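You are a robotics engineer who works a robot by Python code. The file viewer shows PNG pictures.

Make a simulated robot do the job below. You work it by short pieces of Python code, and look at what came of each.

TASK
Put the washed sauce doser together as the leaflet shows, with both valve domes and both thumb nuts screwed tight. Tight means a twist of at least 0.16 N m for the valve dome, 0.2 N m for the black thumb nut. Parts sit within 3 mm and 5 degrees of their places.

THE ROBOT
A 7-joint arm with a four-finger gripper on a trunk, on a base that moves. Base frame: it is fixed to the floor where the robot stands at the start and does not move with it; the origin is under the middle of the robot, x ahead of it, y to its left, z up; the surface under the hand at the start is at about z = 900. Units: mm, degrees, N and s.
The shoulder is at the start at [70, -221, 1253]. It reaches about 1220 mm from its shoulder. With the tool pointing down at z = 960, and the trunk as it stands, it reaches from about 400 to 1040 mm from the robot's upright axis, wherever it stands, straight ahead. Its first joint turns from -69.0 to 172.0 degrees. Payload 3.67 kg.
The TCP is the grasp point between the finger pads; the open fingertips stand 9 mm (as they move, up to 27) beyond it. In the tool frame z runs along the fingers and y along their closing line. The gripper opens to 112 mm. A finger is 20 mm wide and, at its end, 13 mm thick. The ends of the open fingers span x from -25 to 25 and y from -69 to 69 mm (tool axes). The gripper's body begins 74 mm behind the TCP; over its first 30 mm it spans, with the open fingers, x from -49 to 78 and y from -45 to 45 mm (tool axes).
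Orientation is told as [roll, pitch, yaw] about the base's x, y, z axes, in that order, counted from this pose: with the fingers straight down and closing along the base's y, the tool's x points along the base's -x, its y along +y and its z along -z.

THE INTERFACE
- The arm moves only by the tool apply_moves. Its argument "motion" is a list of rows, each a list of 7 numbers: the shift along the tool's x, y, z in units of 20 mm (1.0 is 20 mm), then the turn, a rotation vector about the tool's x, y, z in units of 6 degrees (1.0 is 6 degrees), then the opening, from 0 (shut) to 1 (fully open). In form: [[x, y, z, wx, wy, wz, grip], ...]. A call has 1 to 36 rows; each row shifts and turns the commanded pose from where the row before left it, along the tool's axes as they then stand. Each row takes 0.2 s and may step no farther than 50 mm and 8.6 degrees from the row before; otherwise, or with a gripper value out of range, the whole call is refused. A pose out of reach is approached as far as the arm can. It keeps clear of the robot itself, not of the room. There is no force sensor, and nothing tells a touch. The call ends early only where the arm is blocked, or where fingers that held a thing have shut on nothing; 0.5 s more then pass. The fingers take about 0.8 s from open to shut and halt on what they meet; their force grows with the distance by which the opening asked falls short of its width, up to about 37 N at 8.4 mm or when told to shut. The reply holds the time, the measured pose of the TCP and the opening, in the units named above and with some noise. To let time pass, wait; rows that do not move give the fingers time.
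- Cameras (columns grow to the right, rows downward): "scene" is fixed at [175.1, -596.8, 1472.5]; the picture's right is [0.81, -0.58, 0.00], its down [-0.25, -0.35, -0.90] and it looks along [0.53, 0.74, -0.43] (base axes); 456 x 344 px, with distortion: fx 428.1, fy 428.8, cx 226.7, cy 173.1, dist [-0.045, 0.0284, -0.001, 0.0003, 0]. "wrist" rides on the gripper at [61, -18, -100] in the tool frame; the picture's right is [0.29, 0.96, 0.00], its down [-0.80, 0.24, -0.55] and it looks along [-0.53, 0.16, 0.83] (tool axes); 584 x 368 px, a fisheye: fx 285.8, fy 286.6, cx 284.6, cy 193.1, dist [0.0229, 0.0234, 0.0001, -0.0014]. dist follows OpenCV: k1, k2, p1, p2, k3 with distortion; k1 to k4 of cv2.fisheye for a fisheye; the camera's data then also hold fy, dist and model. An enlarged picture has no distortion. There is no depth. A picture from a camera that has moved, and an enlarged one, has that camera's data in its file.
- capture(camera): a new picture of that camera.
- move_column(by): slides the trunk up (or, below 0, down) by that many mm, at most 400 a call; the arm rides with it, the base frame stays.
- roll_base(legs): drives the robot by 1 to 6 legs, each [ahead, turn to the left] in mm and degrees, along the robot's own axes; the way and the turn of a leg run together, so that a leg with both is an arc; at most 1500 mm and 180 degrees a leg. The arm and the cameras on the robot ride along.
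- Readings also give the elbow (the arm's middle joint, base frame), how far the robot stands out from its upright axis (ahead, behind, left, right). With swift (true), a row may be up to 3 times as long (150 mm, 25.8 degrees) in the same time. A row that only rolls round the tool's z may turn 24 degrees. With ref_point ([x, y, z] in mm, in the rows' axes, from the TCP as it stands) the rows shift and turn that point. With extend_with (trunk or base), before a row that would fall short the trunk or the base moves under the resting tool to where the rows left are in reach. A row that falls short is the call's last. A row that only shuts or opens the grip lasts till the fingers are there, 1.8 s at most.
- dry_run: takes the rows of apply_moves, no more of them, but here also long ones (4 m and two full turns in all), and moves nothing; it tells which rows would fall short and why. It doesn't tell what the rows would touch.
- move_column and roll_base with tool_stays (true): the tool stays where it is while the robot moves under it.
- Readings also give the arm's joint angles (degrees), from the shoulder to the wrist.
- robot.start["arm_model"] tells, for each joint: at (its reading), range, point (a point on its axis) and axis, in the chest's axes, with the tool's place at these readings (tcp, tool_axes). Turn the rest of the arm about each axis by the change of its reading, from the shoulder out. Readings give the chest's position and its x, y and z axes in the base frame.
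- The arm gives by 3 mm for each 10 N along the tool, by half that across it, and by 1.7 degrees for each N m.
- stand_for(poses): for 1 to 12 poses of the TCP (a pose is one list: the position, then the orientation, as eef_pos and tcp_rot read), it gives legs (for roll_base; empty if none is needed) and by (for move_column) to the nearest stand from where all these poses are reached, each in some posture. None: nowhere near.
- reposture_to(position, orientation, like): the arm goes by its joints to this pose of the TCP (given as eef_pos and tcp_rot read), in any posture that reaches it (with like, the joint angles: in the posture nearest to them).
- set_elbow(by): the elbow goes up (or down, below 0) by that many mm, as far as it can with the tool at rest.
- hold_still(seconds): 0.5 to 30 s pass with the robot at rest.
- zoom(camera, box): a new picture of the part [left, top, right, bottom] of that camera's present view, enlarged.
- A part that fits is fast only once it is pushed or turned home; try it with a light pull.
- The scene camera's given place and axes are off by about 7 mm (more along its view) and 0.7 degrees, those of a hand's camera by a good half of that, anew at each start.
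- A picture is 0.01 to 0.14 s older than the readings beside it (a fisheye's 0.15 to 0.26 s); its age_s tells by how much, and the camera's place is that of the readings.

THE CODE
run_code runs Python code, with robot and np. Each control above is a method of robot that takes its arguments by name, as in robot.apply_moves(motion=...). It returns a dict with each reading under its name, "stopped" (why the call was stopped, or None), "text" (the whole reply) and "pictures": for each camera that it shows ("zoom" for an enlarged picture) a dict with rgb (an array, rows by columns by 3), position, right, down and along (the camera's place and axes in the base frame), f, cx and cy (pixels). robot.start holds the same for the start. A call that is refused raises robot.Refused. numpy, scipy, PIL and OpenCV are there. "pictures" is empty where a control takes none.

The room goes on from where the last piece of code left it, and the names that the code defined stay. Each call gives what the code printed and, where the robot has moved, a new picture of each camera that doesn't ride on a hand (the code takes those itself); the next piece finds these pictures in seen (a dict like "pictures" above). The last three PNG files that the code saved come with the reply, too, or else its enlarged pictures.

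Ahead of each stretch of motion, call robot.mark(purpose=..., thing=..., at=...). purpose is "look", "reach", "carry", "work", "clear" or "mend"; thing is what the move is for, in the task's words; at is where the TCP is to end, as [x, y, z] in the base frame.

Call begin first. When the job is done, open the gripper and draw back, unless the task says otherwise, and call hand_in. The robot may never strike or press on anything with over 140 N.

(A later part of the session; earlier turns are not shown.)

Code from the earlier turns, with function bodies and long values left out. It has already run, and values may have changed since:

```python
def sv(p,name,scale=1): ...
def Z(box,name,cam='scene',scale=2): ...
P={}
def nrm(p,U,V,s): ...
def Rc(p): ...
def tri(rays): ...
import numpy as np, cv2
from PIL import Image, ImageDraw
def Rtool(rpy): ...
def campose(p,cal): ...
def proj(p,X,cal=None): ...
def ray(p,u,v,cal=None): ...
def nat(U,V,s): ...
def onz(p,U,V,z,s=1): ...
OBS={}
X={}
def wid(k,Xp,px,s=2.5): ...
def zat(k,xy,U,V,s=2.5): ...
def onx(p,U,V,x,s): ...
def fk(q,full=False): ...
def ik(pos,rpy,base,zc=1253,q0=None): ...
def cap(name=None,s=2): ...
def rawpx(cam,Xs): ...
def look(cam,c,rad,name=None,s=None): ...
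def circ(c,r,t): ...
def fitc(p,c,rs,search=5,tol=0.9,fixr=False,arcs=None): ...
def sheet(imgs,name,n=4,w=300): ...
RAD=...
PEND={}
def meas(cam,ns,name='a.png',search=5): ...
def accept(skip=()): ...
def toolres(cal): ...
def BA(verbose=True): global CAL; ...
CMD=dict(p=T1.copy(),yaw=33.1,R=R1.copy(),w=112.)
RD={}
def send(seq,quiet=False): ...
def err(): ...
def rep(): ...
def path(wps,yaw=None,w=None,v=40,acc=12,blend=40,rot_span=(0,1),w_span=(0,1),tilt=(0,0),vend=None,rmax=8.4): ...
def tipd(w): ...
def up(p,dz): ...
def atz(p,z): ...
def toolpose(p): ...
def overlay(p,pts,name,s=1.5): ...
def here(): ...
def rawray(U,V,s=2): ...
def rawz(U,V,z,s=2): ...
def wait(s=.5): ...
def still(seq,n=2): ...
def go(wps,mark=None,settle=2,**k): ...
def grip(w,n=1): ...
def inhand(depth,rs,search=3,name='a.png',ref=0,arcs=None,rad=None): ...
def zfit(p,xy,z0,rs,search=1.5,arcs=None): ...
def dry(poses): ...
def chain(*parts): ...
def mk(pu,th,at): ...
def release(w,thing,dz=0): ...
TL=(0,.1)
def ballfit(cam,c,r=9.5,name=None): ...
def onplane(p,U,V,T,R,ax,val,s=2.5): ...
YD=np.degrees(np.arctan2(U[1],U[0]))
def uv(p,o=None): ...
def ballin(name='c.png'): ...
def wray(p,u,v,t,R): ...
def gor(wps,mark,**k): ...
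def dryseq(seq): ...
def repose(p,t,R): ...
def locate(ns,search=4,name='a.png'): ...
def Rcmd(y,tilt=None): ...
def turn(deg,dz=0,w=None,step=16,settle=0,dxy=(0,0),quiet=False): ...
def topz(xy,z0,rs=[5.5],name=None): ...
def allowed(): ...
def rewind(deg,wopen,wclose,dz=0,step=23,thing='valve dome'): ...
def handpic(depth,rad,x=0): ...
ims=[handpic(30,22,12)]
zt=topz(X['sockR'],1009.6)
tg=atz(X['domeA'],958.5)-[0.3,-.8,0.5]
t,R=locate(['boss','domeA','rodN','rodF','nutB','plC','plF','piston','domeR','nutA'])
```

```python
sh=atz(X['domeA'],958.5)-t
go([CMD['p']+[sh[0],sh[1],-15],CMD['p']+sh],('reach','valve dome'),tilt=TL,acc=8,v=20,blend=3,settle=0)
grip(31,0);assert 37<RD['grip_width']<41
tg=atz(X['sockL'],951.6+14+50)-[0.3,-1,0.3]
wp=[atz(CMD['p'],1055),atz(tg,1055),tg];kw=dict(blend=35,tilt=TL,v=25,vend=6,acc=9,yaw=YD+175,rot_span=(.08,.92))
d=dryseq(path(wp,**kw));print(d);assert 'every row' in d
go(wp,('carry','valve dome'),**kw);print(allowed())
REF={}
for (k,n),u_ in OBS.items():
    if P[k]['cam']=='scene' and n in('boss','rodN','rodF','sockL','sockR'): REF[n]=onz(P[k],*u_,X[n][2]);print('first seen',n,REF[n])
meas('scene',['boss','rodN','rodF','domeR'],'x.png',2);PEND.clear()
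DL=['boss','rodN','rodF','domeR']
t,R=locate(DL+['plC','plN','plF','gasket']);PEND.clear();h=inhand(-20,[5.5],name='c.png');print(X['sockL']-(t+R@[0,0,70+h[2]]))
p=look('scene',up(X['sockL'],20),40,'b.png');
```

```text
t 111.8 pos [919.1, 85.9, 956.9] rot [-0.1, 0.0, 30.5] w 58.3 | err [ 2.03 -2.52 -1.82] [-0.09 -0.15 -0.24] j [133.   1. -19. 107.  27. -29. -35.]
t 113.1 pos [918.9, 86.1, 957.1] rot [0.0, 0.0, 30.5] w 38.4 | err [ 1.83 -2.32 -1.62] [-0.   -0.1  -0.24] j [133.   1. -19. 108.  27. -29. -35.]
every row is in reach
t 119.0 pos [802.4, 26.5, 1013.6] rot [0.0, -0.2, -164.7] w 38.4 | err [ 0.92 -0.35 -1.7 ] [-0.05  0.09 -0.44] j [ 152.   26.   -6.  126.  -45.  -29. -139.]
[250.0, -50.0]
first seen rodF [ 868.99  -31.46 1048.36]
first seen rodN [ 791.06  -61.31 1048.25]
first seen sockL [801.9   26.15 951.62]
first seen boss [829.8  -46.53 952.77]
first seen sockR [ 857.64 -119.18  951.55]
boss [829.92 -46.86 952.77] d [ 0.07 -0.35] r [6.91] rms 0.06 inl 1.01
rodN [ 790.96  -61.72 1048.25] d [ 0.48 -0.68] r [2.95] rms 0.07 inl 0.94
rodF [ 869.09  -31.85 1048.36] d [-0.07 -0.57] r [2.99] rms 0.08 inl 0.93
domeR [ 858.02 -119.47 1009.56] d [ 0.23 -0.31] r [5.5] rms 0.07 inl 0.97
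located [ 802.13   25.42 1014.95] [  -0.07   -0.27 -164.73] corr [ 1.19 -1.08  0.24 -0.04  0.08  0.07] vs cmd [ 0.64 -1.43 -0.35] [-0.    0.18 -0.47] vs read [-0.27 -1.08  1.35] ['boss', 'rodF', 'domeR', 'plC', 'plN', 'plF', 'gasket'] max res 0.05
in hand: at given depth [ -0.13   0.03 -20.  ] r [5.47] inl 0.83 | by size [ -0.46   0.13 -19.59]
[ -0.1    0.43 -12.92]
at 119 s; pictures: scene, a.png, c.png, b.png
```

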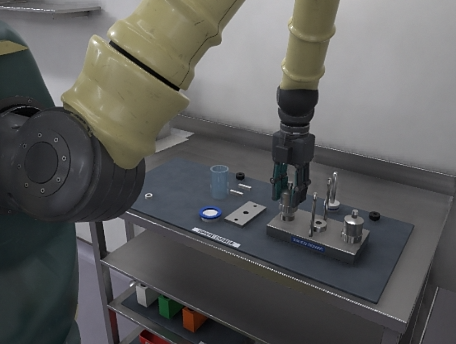

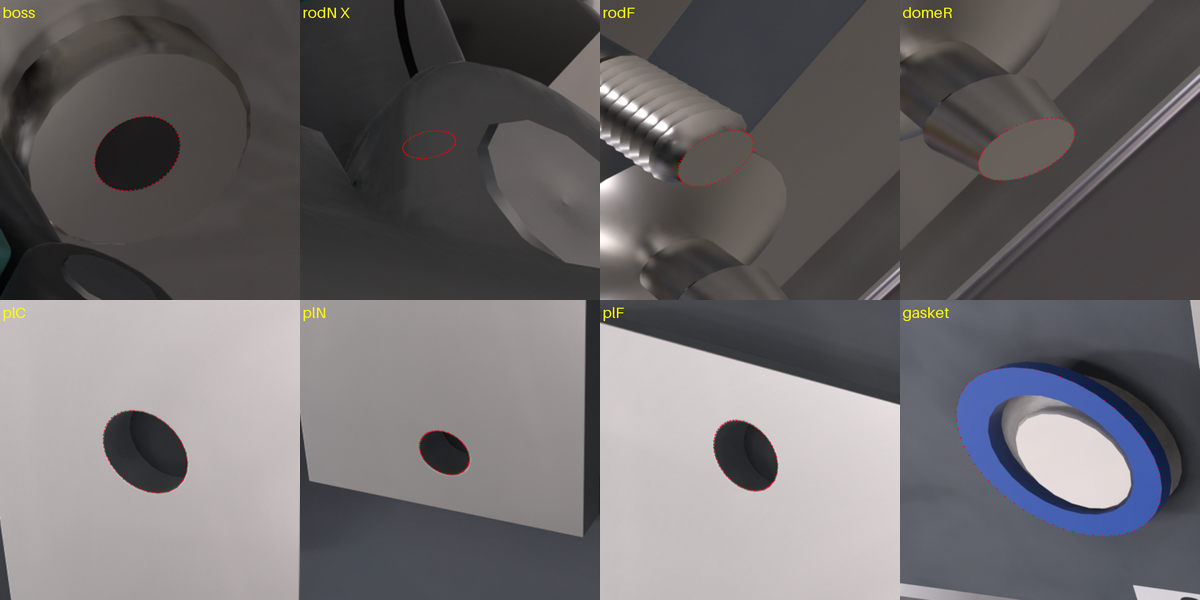

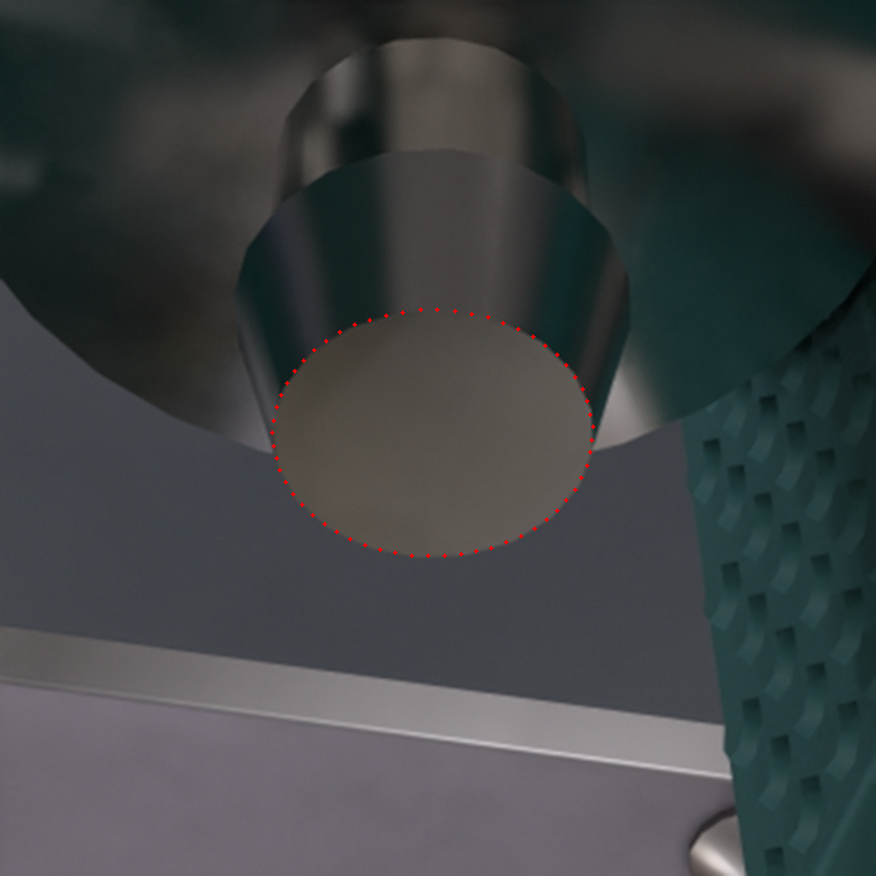

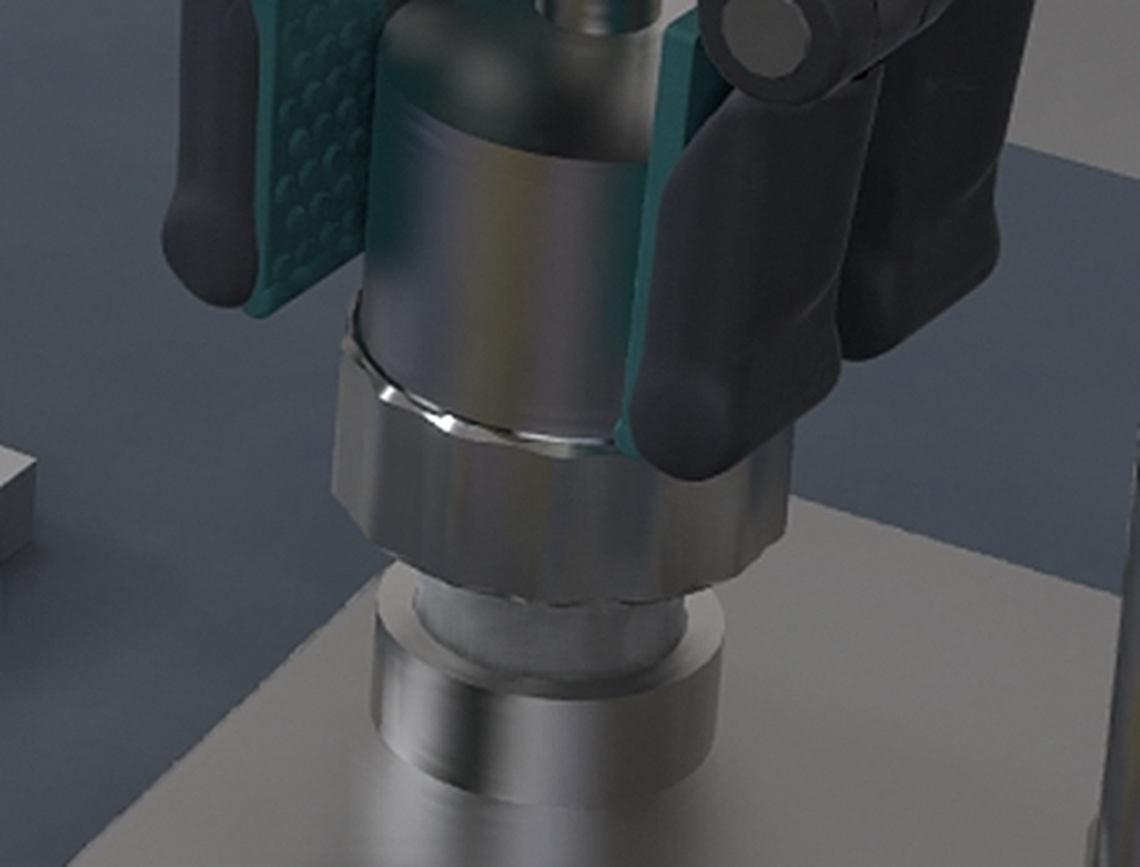

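```python
for n in ['boss','rodN','rodF','sockL','sockR','domeR']: X[n]=X[n]+[.05,-.35,0]
LM=DL+['plC','plN','plF','gasket']
t,R=locate(LM,name=None);sh=X['sockL']-(t+R@[0,0,50.1]);print(sh)
go([CMD['p']+up(sh,1.5)],('carry','valve dome'),tilt=TL,acc=3,v=4)
t,R=locate(LM,name=None);sh=X['sockL']-(t+R@[0,0,50.1]);print(sh)
a=CMD['p']+[sh[0],sh[1],-.3];c=CMD['p']+up(sh,-4.3-2.5)
mk('carry','valve dome',c)
send(still([(q,CMD['R'],CMD['w'],CMD['yaw']) for q in [a]+[a+(c-a)*f for f in (.15,.4,.7,1)]]))
t,R=locate(LM,name=None);PEND.clear();print('rim',t+R@[0,0,50.1]-X['sockL'])
zt=topz(X['sockL'],1017,name='a.png')
p=look('scene',up(X['sockL'],10),40,'b.png');
```

```text
located [ 802.19   25.3  1015.15] [  -0.08   -0.24 -164.73] corr [ 1.25 -1.2   0.43 -0.02  0.06  0.06] vs cmd [ 0.7  -1.55 -0.15] [ 0.01  0.15 -0.47] vs read [-0.21 -1.2   1.55] ['boss', 'rodF', 'domeR', 'plC', 'plN', 'plF', 'gasket'] max res 0.06
[ -0.14   0.18 -13.42]
t 120.9 pos [803.4, 26.2, 1003.4] rot [0.0, -0.2, -164.7] w 38.4 | err [ 2.05 -0.83  0.02] [-0.05  0.09 -0.44] j [ 150.   26.   -6.  126.  -46.  -27. -138.]
located [ 801.82   25.68 1002.9 ] [  -0.08   -0.24 -164.74] corr [ 0.33 -0.3  -0.29 -0.05 -0.04  0.  ] vs cmd [ 0.47 -1.35 -0.47] [ 0.01  0.15 -0.47] vs read [-1.58 -0.52 -0.5 ] ['boss', 'rodF', 'domeR', 'plC', 'plN', 'plF', 'gasket'] max res 0.06
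[ 0.23 -0.19 -1.18]
t 122.4 pos [802.2, 26.9, 997.1] rot [0.0, -0.1, -164.7] w 38.4 | err [0.62 0.06 1.7 ] [-0.03 -0.   -0.44] j [ 150.   26.   -6.  126.  -46.  -27. -138.]
located [802.3   25.9  997.62] [  -0.07   -0.18 -164.72] corr [-0.26 -0.66  0.69  0.02  0.1  -0.02] vs cmd [ 0.72 -0.93  2.22] [ 0.02  0.1  -0.46] vs read [ 0.1  -1.    0.52] ['boss', 'rodF', 'domeR', 'plC', 'plN', 'plF', 'gasket'] max res 0.07
rim [ 0.3   0.42 -4.1 ]
zfit [ 801.71   25.62 1017.28] side 0.18 r [5.51] inl 0.93
at 122 s; pictures: scene, a.png, b.png
```

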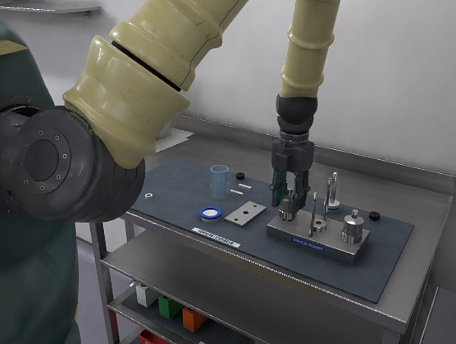

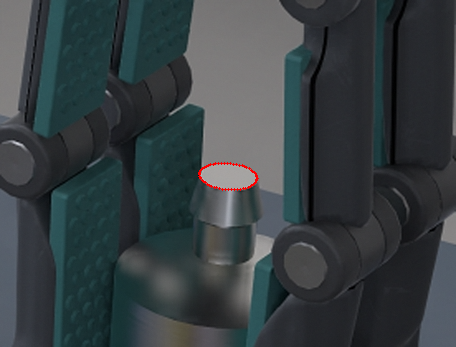

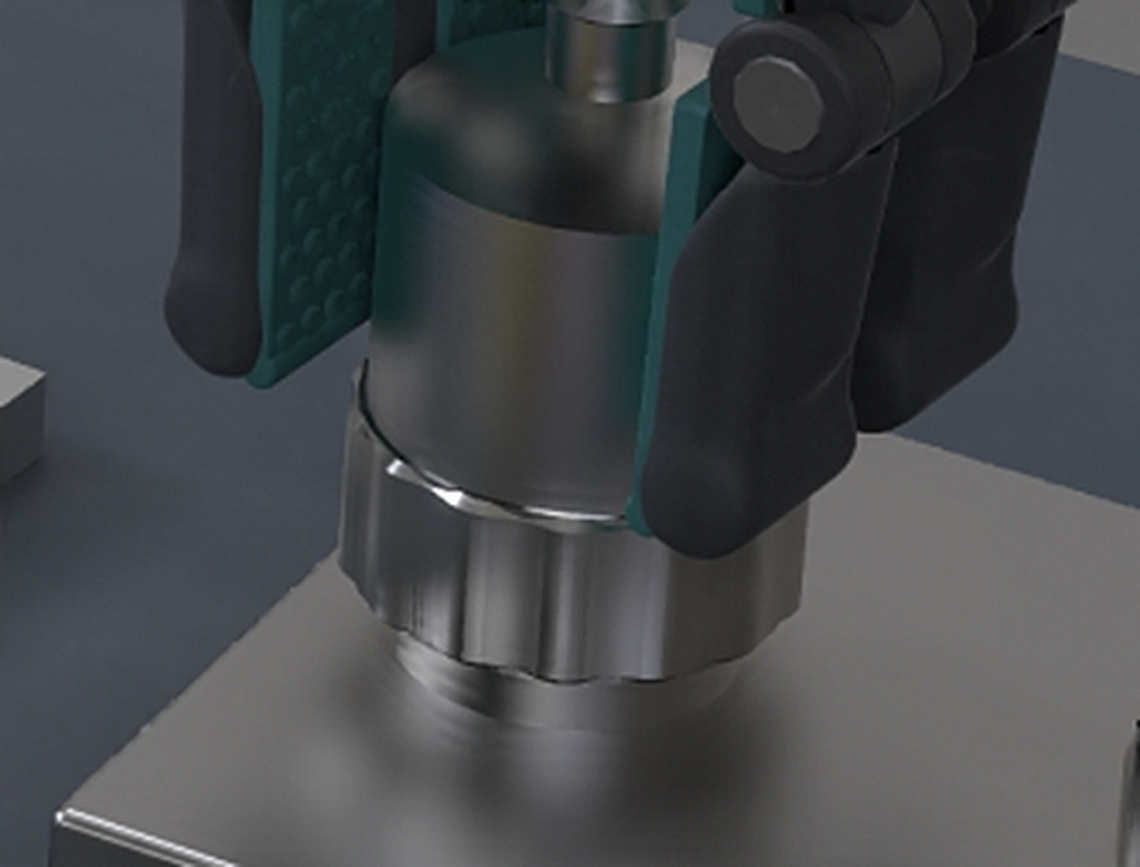

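```python
print(RD['text'])
for deg,n in [(380,21),(300,36),(280,16)]:
    print(deg,n,robot.dry_run(motion=[[0,0,0,0,0,deg/n/6,35/112]]*n)['text'])
```

```text
time: 122.4
eef_pos: [802.2, 26.9, 997.1]
tcp_rot: [0.0, -0.1, -164.7]
grip_width: 38.4
joint angles: [149.5, 26.0, -5.9, 125.9, -46.2, -26.6, -138.2]
elbow: [651.3, -156.2, 1640.1]
joints allow a turn about the tool's z of: [270.0, -50.0]
trunk travel left (down, up): [-701.0, 139.0]
robot x, y, heading: [125.7, 33.9, 33.1]
stands out: [654.0, 280.0, 300.0, 537.0]
chest position: [123.7, 35.4, 1253.0]
chest axes: [[0.8374, 0.5466, 0.0], [-0.5466, 0.8374, 0.0005], [0.0003, -0.0004, 1.0]]
380 21 every row is in reach
300 36 every row is in reach
280 16 every row is in reach
at 122 s; pictures: scene
```

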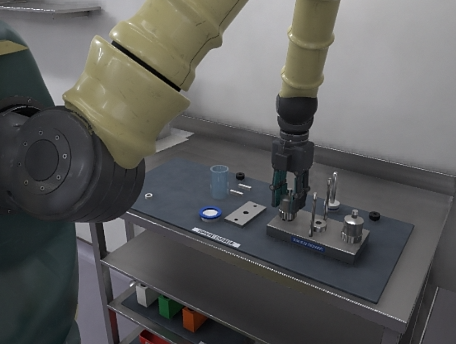

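```python
mk('work','valve dome',up(t,-2.6))
TOT=0
for d_ in (160,110,100):
    turn(d_,dz=-d_/360*2.5*.8,w=35,step=18,dxy=(-.15,-.1) if TOT==0 else (0,0));TOT+=d_;print(allowed(),RD['elbow'])
    if err()[1][2]>0.5 or np.abs(err()[0][:2]).max()>4: break
zt=topz(X['sockL'],1014.7,name='a.png')
```

```text
t 124.9 pos [802.0, 25.8, 996.1] rot [0.2, -0.2, 35.2] w 38.4 | err [ 0.57 -0.94  1.59] [ 0.28 -0.15 -0.54] j [144.   2. -19. 126.  27. -21. -45.]
[110.0, -210.0] [598.8, 42.6, 1652.3]
t 126.7 pos [802.6, 26.4, 994.9] rot [-0.1, 0.1, -74.2] w 38.4 | err [ 1.17 -0.34  1.  ] [0.07 0.02 0.06] j [137. -12. -30. 126.  60. -33.  37.]
[30.0, -320.0] [564.9, 166.9, 1608.9]
t 128.5 pos [802.3, 27.0, 992.6] rot [0.0, 0.1, -174.3] w 38.4 | err [ 0.87  0.26 -0.74] [ 0.01 -0.2  -0.04] j [137. -12. -30. 126.  60. -33. 137.]
[30.0, -360.0] [560.8, 173.6, 1606.6]
zfit [ 801.76   25.57 1014.74] side 0.1 r [5.54] inl 0.74
at 128 s; pictures: scene, a.png
```

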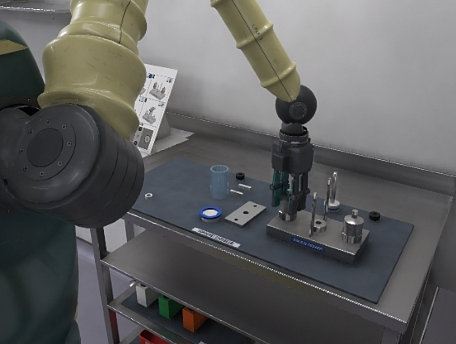

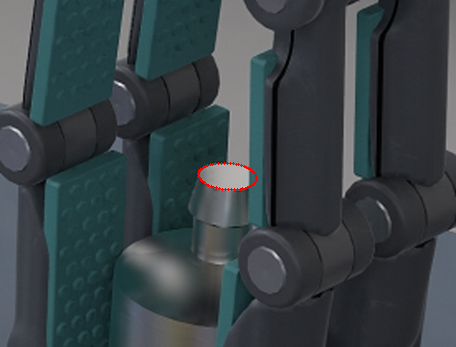

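```python
def screw(deg,w,pitch,step=18,thing='valve dome',chunk=125,settle=0):
    q=CMD['p'].copy();y=CMD['yaw'];seq=[] if w==CMD['w'] else [(q,CMD['R'],w,y)];m=int(np.ceil(deg/chunk));d=deg/m
    for i in range(m):
        q=up(q,-d/360*pitch);n=int(np.ceil((d-8)/step))
        seq+=[(q,Rcmd(a),w,a) for a in np.linspace(y-8,y-d,n+1)];y-=d
    mk('work',thing,q);send(still(seq,settle))
rewind(370,49,None,dz=.5)
screw(365,35,2.5);TOT+=365
zt=topz(X['sockL'],1012.2,name='a.png')
assert abs(zt-1012.2)<.3 and err()[1][2]<.4
rewind(370,49,None,dz=.5)
screw(310,35,2.5);TOT+=310;print(TOT,allowed())
p=look('scene',up(X['sockL'],10),40,'b.png');
```

```text
t 133.0 pos [802.4, 25.9, 992.9] rot [0.1, 0.0, -164.4] w 49.3 | err [ 0.97 -0.84 -0.94] [-0.1  -0.13 -0.14] j [ 149.   48.    8.  126.  -73.  -47. -118.]
[360.0, -50.0]
t 138.7 pos [802.8, 26.6, 990.5] rot [-0.1, 0.3, -169.8] w 38.4 | err [ 1.37 -0.14 -0.81] [ 0.15 -0.38 -0.54] j [138. -11. -28. 126.  58. -31. 133.]
zfit [ 801.69   25.64 1012.21] side 0.2 r [5.49] inl 0.94
t 143.1 pos [802.5, 25.2, 990.8] rot [0.1, -0.4, -159.2] w 49.1 | err [ 1.07 -1.54 -1.01] [-0.24  0.24  0.06] j [ 148.   48.    8.  126.  -74.  -48. -123.]
[360.0, -50.0]
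t 148.2 pos [802.9, 25.9, 989.5] rot [0.0, -0.3, -109.9] w 39.4 | err [ 1.47 -0.84 -0.15] [-0.28  0.   -0.64] j [142.   0. -21. 126.  34. -22.  94.]
1045 [100.0, -360.0]
at 148 s; pictures: scene, a.png, b.png
```

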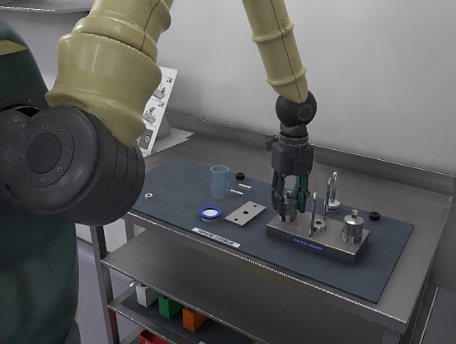

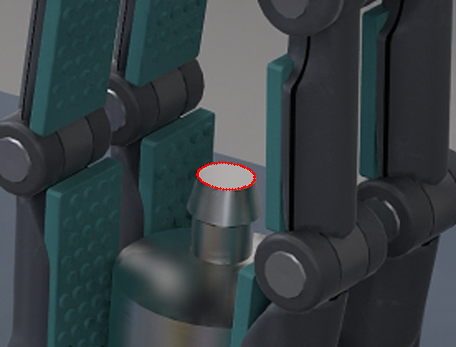

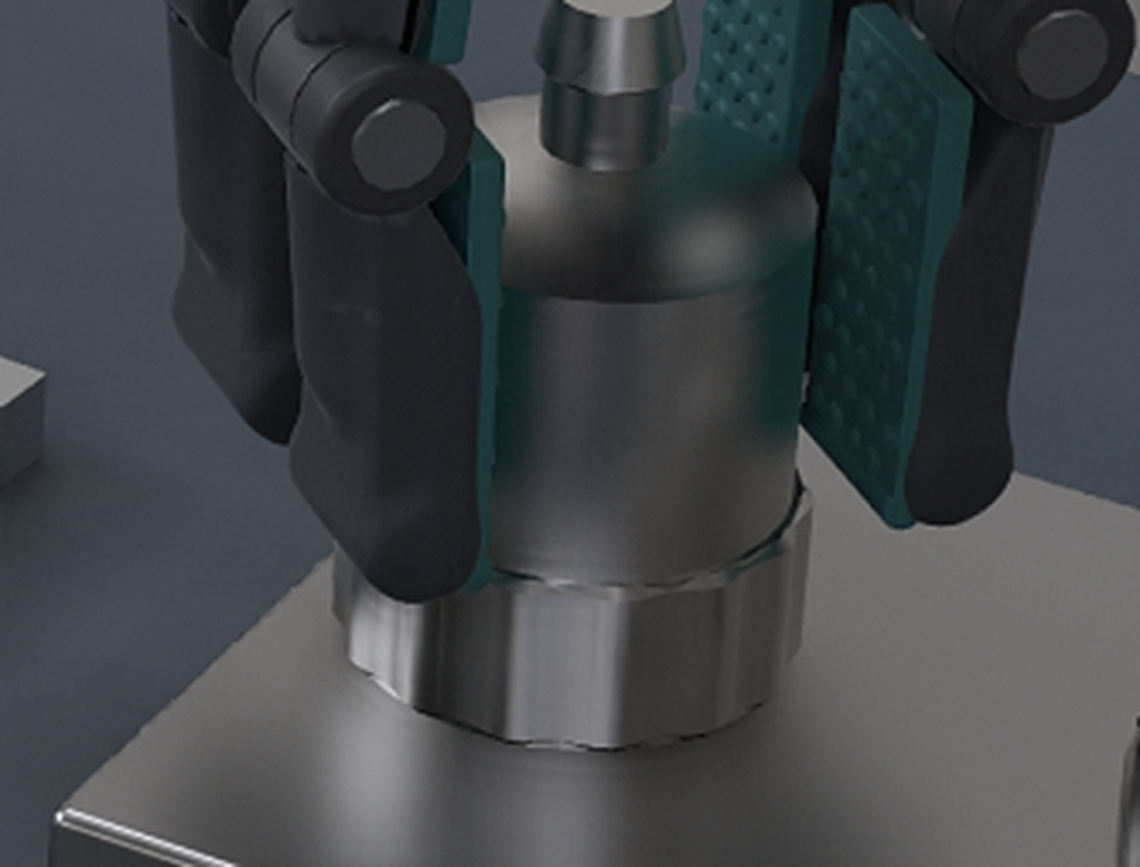

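```python
zt=topz(X['sockL'],1010);ims=[handpic(30,22,12)]
for d_ in (28,14,12,12,12):
    turn(d_,dz=-.1,step=8);TOT+=d_;ims.append(handpic(30,22,12));zt=topz(X['sockL'],zt)
    if err()[1][2]>0.1: break
sheet(ims,'a.png',3,400);print(TOT,allowed())
p=look('scene',up(X['sockL'],10),40,'b.png');
```

```text
zfit [ 801.7    25.63 1010.04] side 0.18 r [5.49] inl 0.94
t 149.3 pos [802.6, 25.9, 989.3] rot [-0.1, -0.1, -137.1] w 39.4 | err [ 1.17 -0.84 -0.25] [0.01 0.04 0.16] j [141.  -4. -24. 126.  46. -25. 111.]
zfit [ 801.71   25.62 1009.86] side 0.17 r [5.48] inl 0.95
1073 [70.0, -360.0]
at 149 s; pictures: scene, a.png, b.png
```

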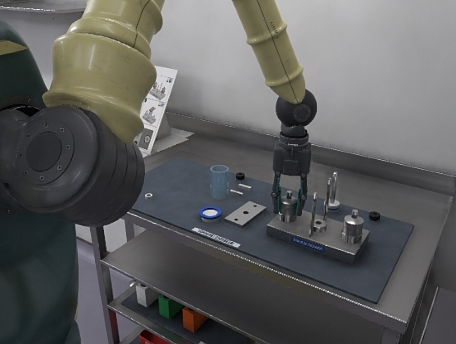

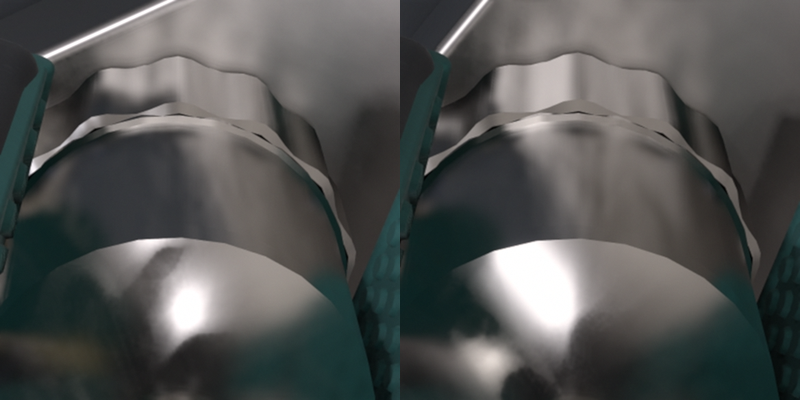

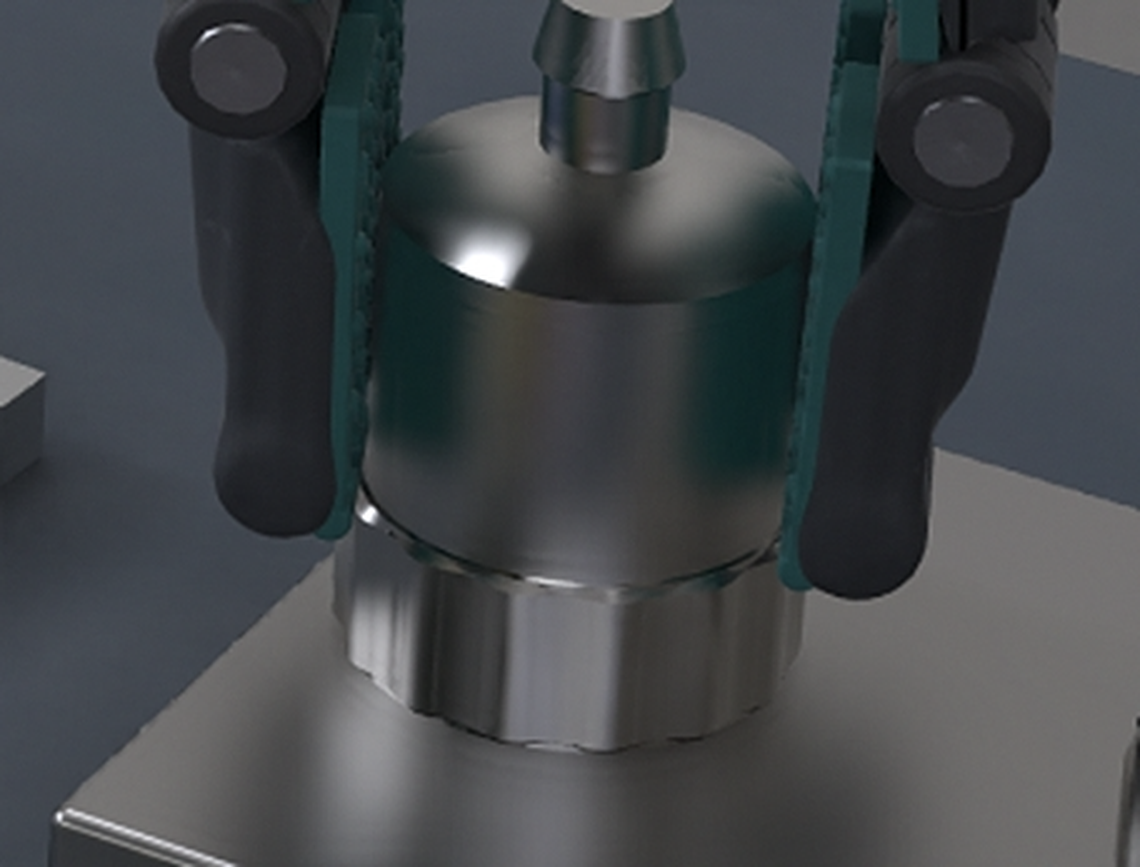

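```python
for d_ in (14,10,10):
    turn(d_,dz=0,step=8);TOT+=d_;ims.append(handpic(30,22,12));zt=topz(X['sockL'],zt)
    if err()[1][2]>0.5: break
sheet(ims[1:],'a.png',3,400);print(TOT,allowed())
p=look('scene',up(X['sockL'],10),40,'b.png');
```

```text
t 150.1 pos [802.8, 26.3, 989.6] rot [0.0, 0.2, -151.7] w 38.2 | err [ 1.37 -0.44  0.05] [ 0.1  -0.28 -0.44] j [140.  -7. -25. 126.  51. -27. 121.]
zfit [ 801.71   25.62 1009.83] side 0.17 r [5.48] inl 0.97
t 150.7 pos [802.9, 26.4, 989.6] rot [0.1, -0.2, -161.1] w 38.2 | err [ 1.47 -0.34  0.05] [-0.16  0.06  0.16] j [139.  -9. -27. 126.  54. -30. 128.]
zfit [ 801.71   25.62 1009.8 ] side 0.17 r [5.49] inl 0.97
t 151.3 pos [803.0, 26.3, 989.5] rot [0.1, -0.2, -171.0] w 38.2 | err [ 1.57 -0.44 -0.05] [-0.13  0.08  0.26] j [138. -10. -28. 126.  57. -31. 135.]
zfit [ 801.71   25.62 1009.78] side 0.17 r [5.5] inl 0.97
1107 [40.0, -360.0]
at 151 s; pictures: scene, a.png, b.png
```

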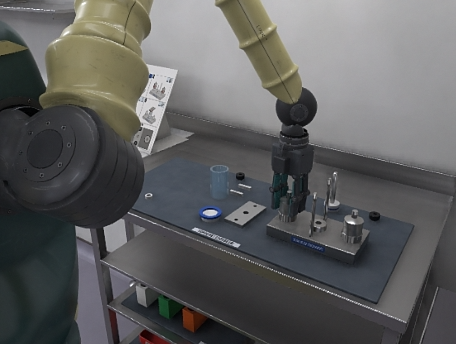

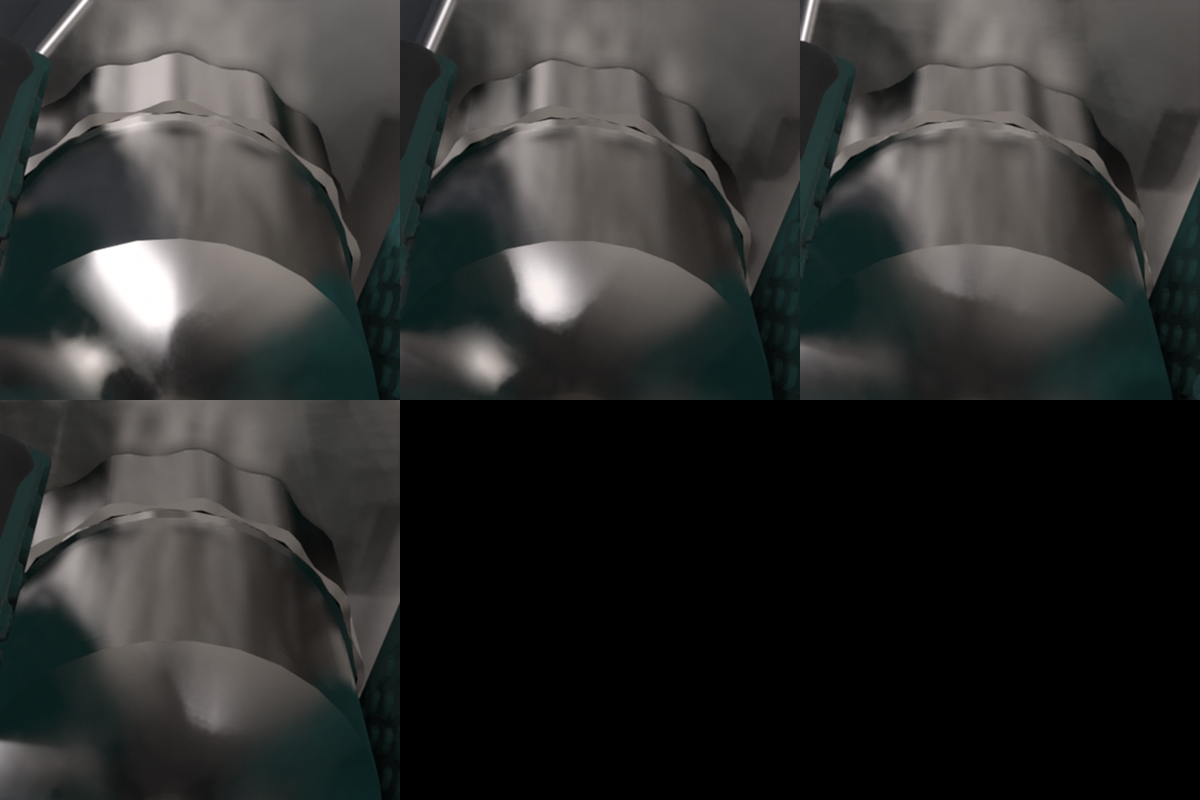

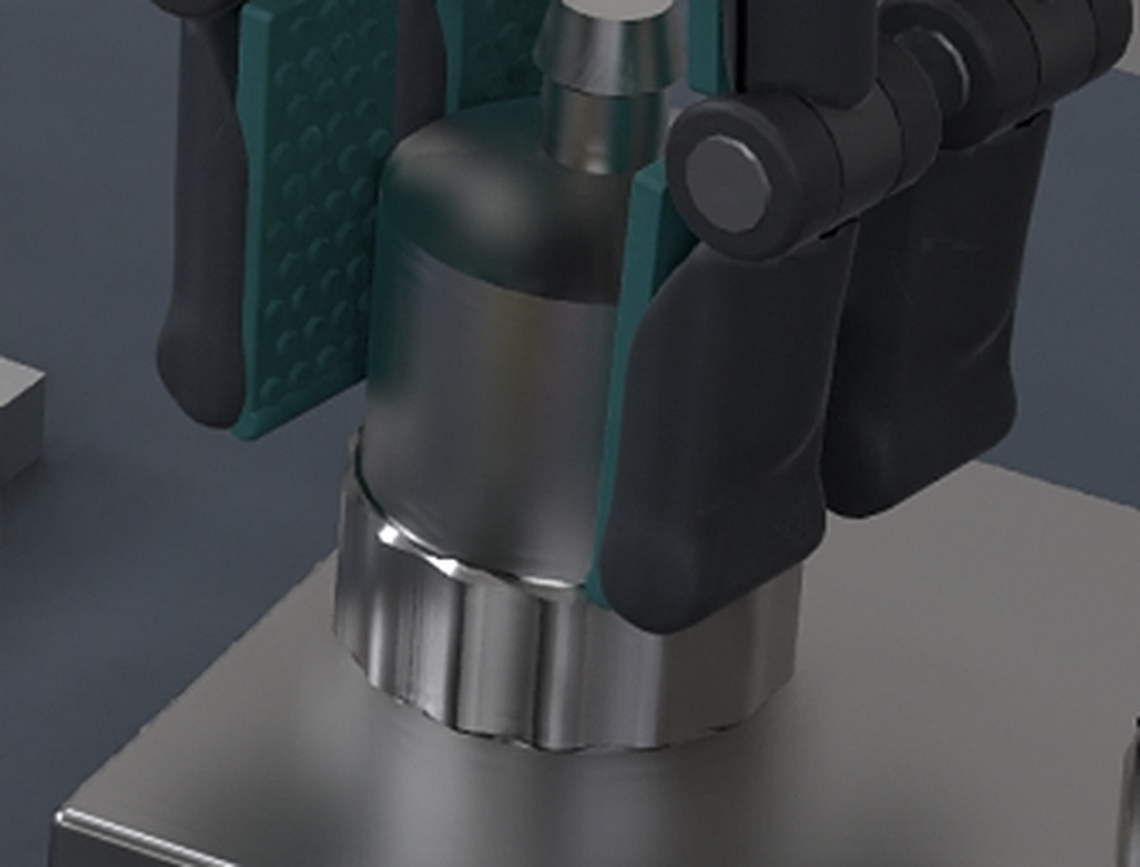

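```python
grip(30,0);ims=[handpic(30,22,12)]
for d_ in (5,5,5,5):
    turn(d_,dz=0,step=8,settle=1);TOT+=d_;ims.append(handpic(30,22,12));zt=topz(X['sockL'],zt);print(RD['joint angles'])
    t,R=locate(LM,name=None);PEND.clear()
    if err()[1][2]>0.9: break
sheet(ims,'a.png',3,400);print(TOT,allowed())
p=look('scene',up(X['sockL'],10),40,'b.png');
```

```text
t 151.8 pos [803.0, 26.3, 989.5] rot [0.0, -0.3, -171.2] w 38.2 | err [ 1.57 -0.44 -0.05] [-0.05  0.2   0.06] j [138. -10. -28. 126.  57. -31. 136.]
t 152.4 pos [803.1, 26.3, 989.5] rot [-0.1, -0.3, -175.0] w 39.0 | err [ 1.67 -0.44 -0.05] [0.08 0.21 1.26] j [137. -11. -29. 126.  58. -32. 139.]
zfit [ 801.76   25.57 1009.78] side 0.11 r [5.53] inl 0.75
[137.2, -11.2, -28.8, 125.8, 58.4, -32.2, 138.7]
located [802.22  25.77 990.  ] [  -0.11   -0.33 -173.3 ] corr [ 1.03 -0.98  0.55  0.    0.01  1.83] vs cmd [ 0.79 -0.96  0.45] [0.08 0.24 2.96] vs read [-0.88 -0.53  0.5 ] ['boss', 'rodF', 'domeR', 'plC', 'plN', 'plF', 'gasket'] max res 0.07
1112 [30.0, -360.0]
at 152 s; pictures: scene, a.png, b.png
```

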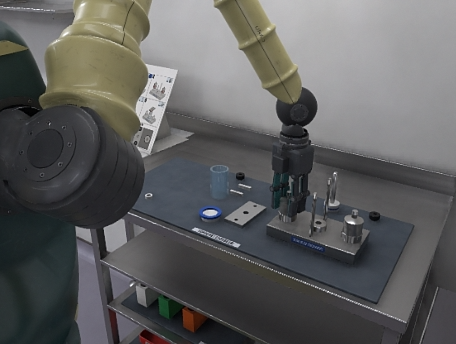

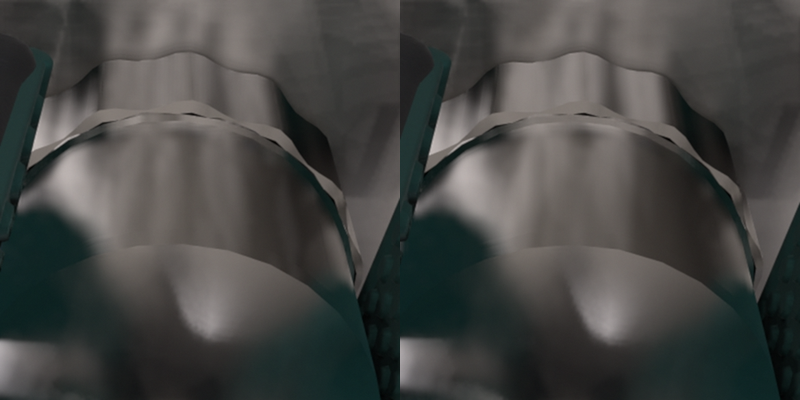

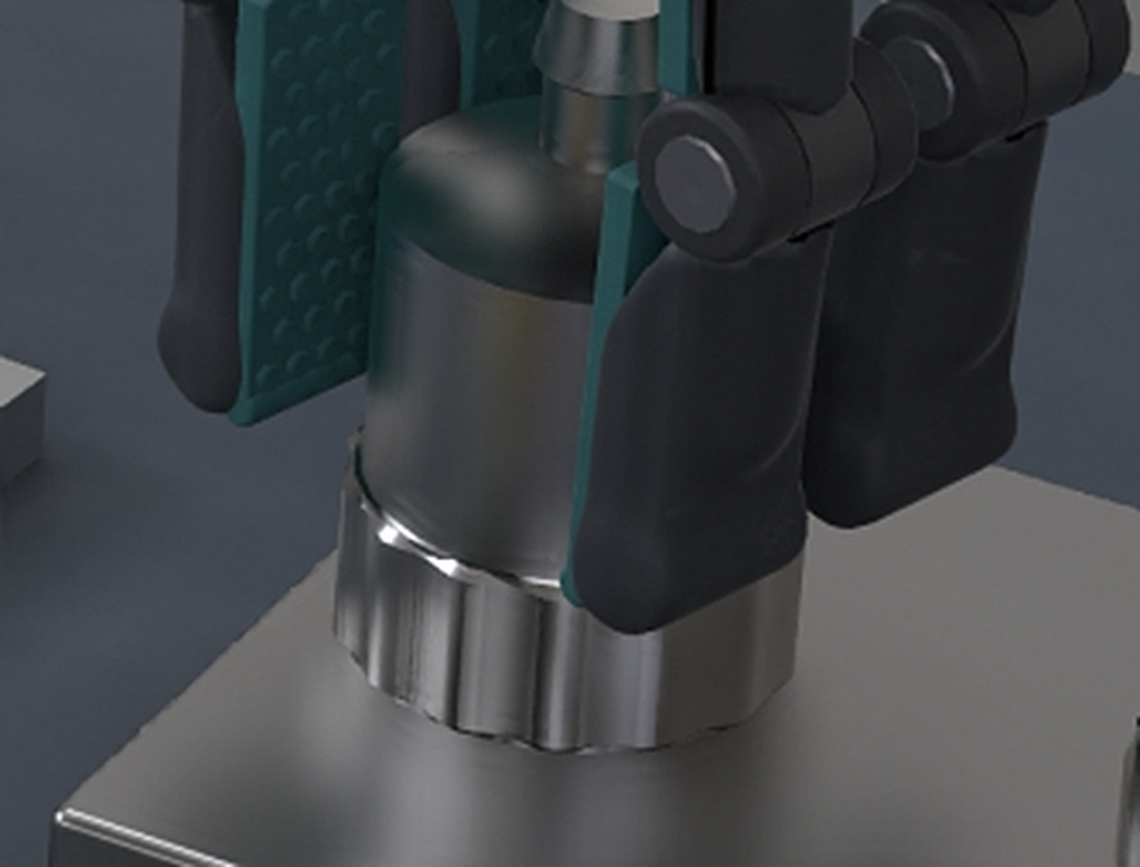

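```python
release(50,'valve dome')
X['domeL']=atz(X['sockL'],1009.75);RAD['domeL']=[5.5]
meas('scene',['boss','rodN','rodF','domeR','gasket'],'x.png',2);PEND.clear()
ims=[]
p=look('scene',X['gasket'],32);f=fitc(p,X['gasket'],[28,19.7],1);print('gasket',f['c'],f['r'],f['inl']);ims.append(f['img'])
ims.append(zfit(p,X['gasket'],918.8,[28],arcs=[[(160,320)]])[1])
p=P['w7_gasket'];f=fitc(p,X['gasket'],[28,19.7],2);print('gasket',f['c'],f['r'],f['inl']);ims.append(f['img'])
p=look('scene',X['boss'],28,'b.png');ims.append(zfit(p,X['boss'],939.6,[19.5],arcs=[[(170,300)]])[1])
sheet(ims,'a.png',2,550)
look('scene',up(X['gasket'],-5),32,'c.png');
```

```text
t 153.3 pos [802.7, 26.3, 989.5] rot [0.2, 0.1, -176.8] w 50.3 | err [ 1.27 -0.44 -0.05] [-0.19 -0.21 -0.54] j [137. -12. -29. 126.  59. -32. 140.]
boss [829.74 -46.91 952.77] d [-0.16 -0.05] r [6.93] rms 0.06 inl 1.01
rodN [ 790.81  -61.78 1048.25] d [ 0.28 -0.39] r [2.97] rms 0.07 inl 0.96
rodF [ 868.89  -31.86 1048.36] d [-0.32 -0.23] r [2.98] rms 0.08 inl 0.92
domeR [ 857.94 -119.5  1009.56] d [0.1 0. ] r [5.49] rms 0.06 inl 0.98
gasket [681.87 176.68 923.77] d [ 0.  -0.2] r [27.93] rms 0.08 inl 0.98
gasket [681.84 176.65 923.77] [27.93 19.76] 0.9291666666666667
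zfit [681.92 176.84 918.62] side 0.07 r [27.89] inl 0.93
gasket [682.86 175.43 923.77] [27.81 19.66] 0.9291666666666667
zfit [830.03 -47.01 939.24] side 0.21 r [18.82] inl 0.57
at 153 s; pictures: scene, b.png, a.png, c.png
```

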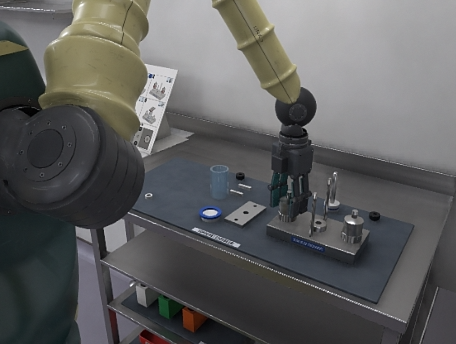

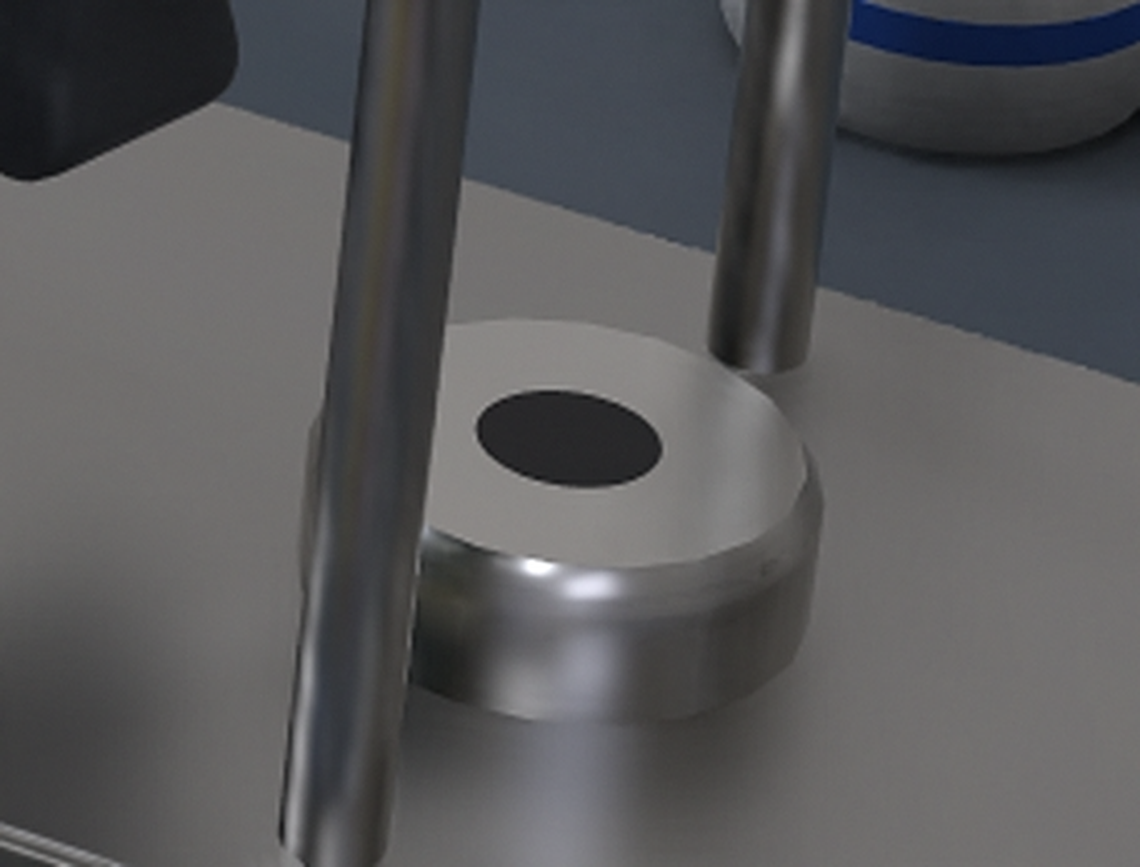

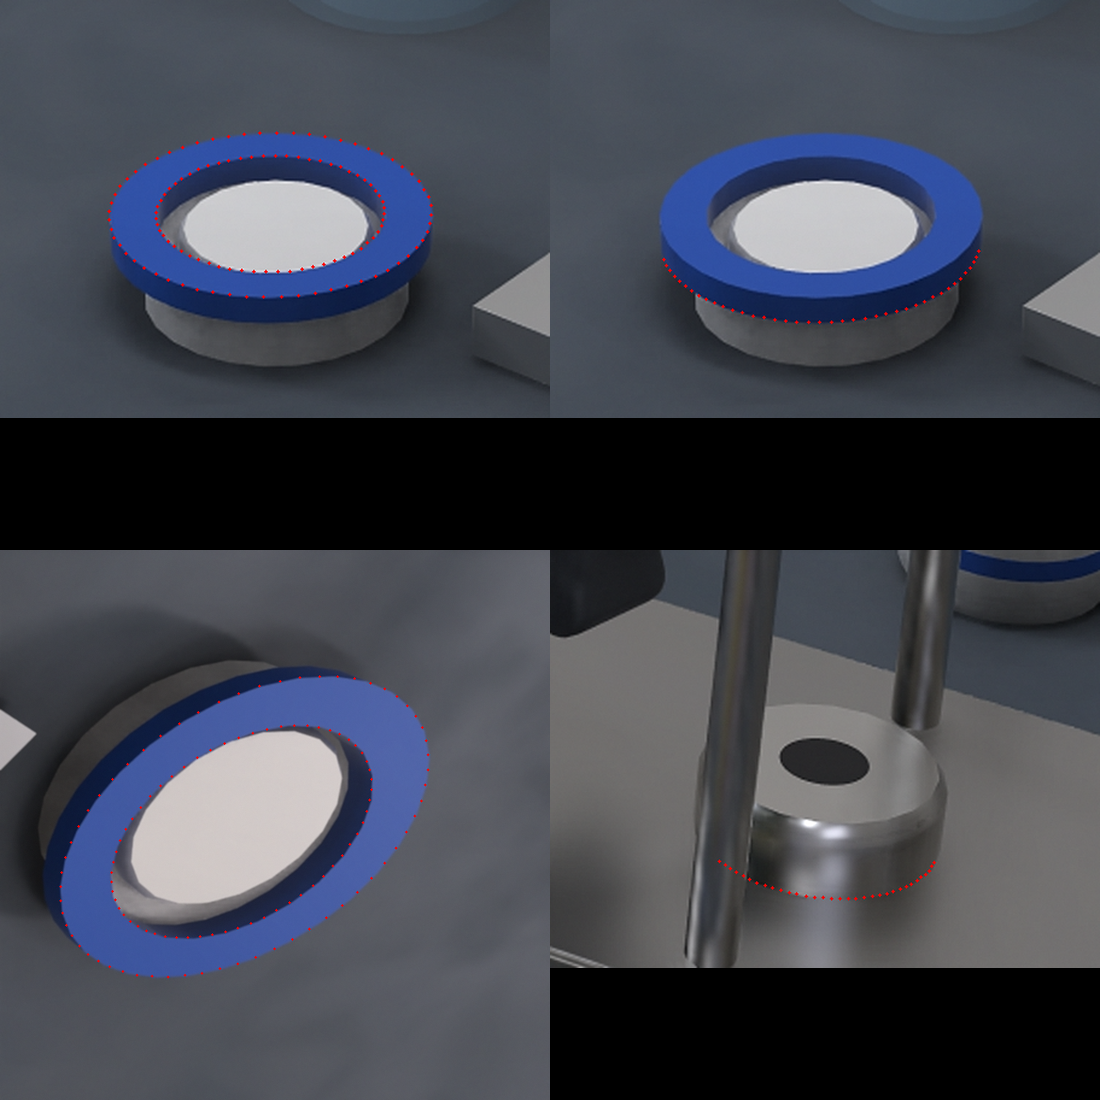

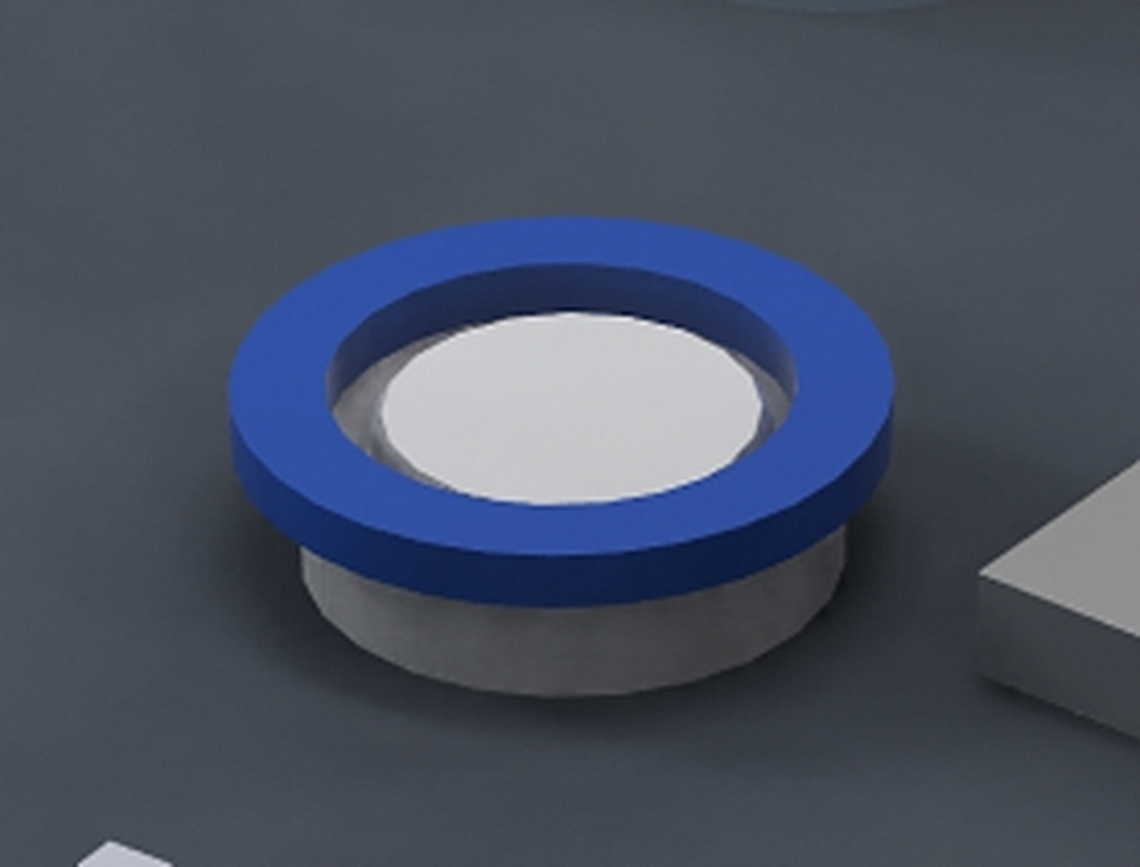

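```python
for n in ['boss','rodN','rodF','sockL','sockR','domeR','domeL']: X[n]=X[n]+[-.15,-.04,0]
X['gasket']=np.array([681.87,176.75,923.75]);RAD['gasket']=[27.93,19.76]
tg=atz(X['gasket'],962)-[.6,-.8,0]
wp=[atz(CMD['p'],1065),atz(tg,1055),tg];kw=dict(yaw=-67,w=68,rot_span=(.15,.95),w_span=(.3,.7),blend=30,tilt=TL)
d=dryseq(path(wp,**kw));print(d);assert 'every row' in d
go(wp,('reach','seal ring'),**kw)
t,R=locate(['gasket','plC','plN','plF','tube','nutA','domeL']);PEND.clear();print(atz(X['gasket'],945)-t);cap('b.png');
```

```text
every row is in reach
t 157.7 pos [683.3, 177.2, 961.5] rot [-0.1, 0.0, -67.4] w 68.3 | err [ 2.03 -0.35 -0.5 ] [-0.04 -0.01 -0.4 ] j [143.  -6.   1. 131.  21. -13.  85.]
located [682.76 176.49 962.44] [ -0.18   0.09 -67.25] corr [ 0.9  -1.07  0.42  0.13  0.16 -0.02] vs cmd [ 1.49 -1.06  0.44] [ 0.02  0.1  -0.25] vs read [-0.54 -0.71  0.94] ['gasket', 'plC', 'plN', 'tube', 'nutA'] max res 0.11
[ -0.89   0.26 -17.44]
at 158 s; pictures: scene, a.png, b.png
```

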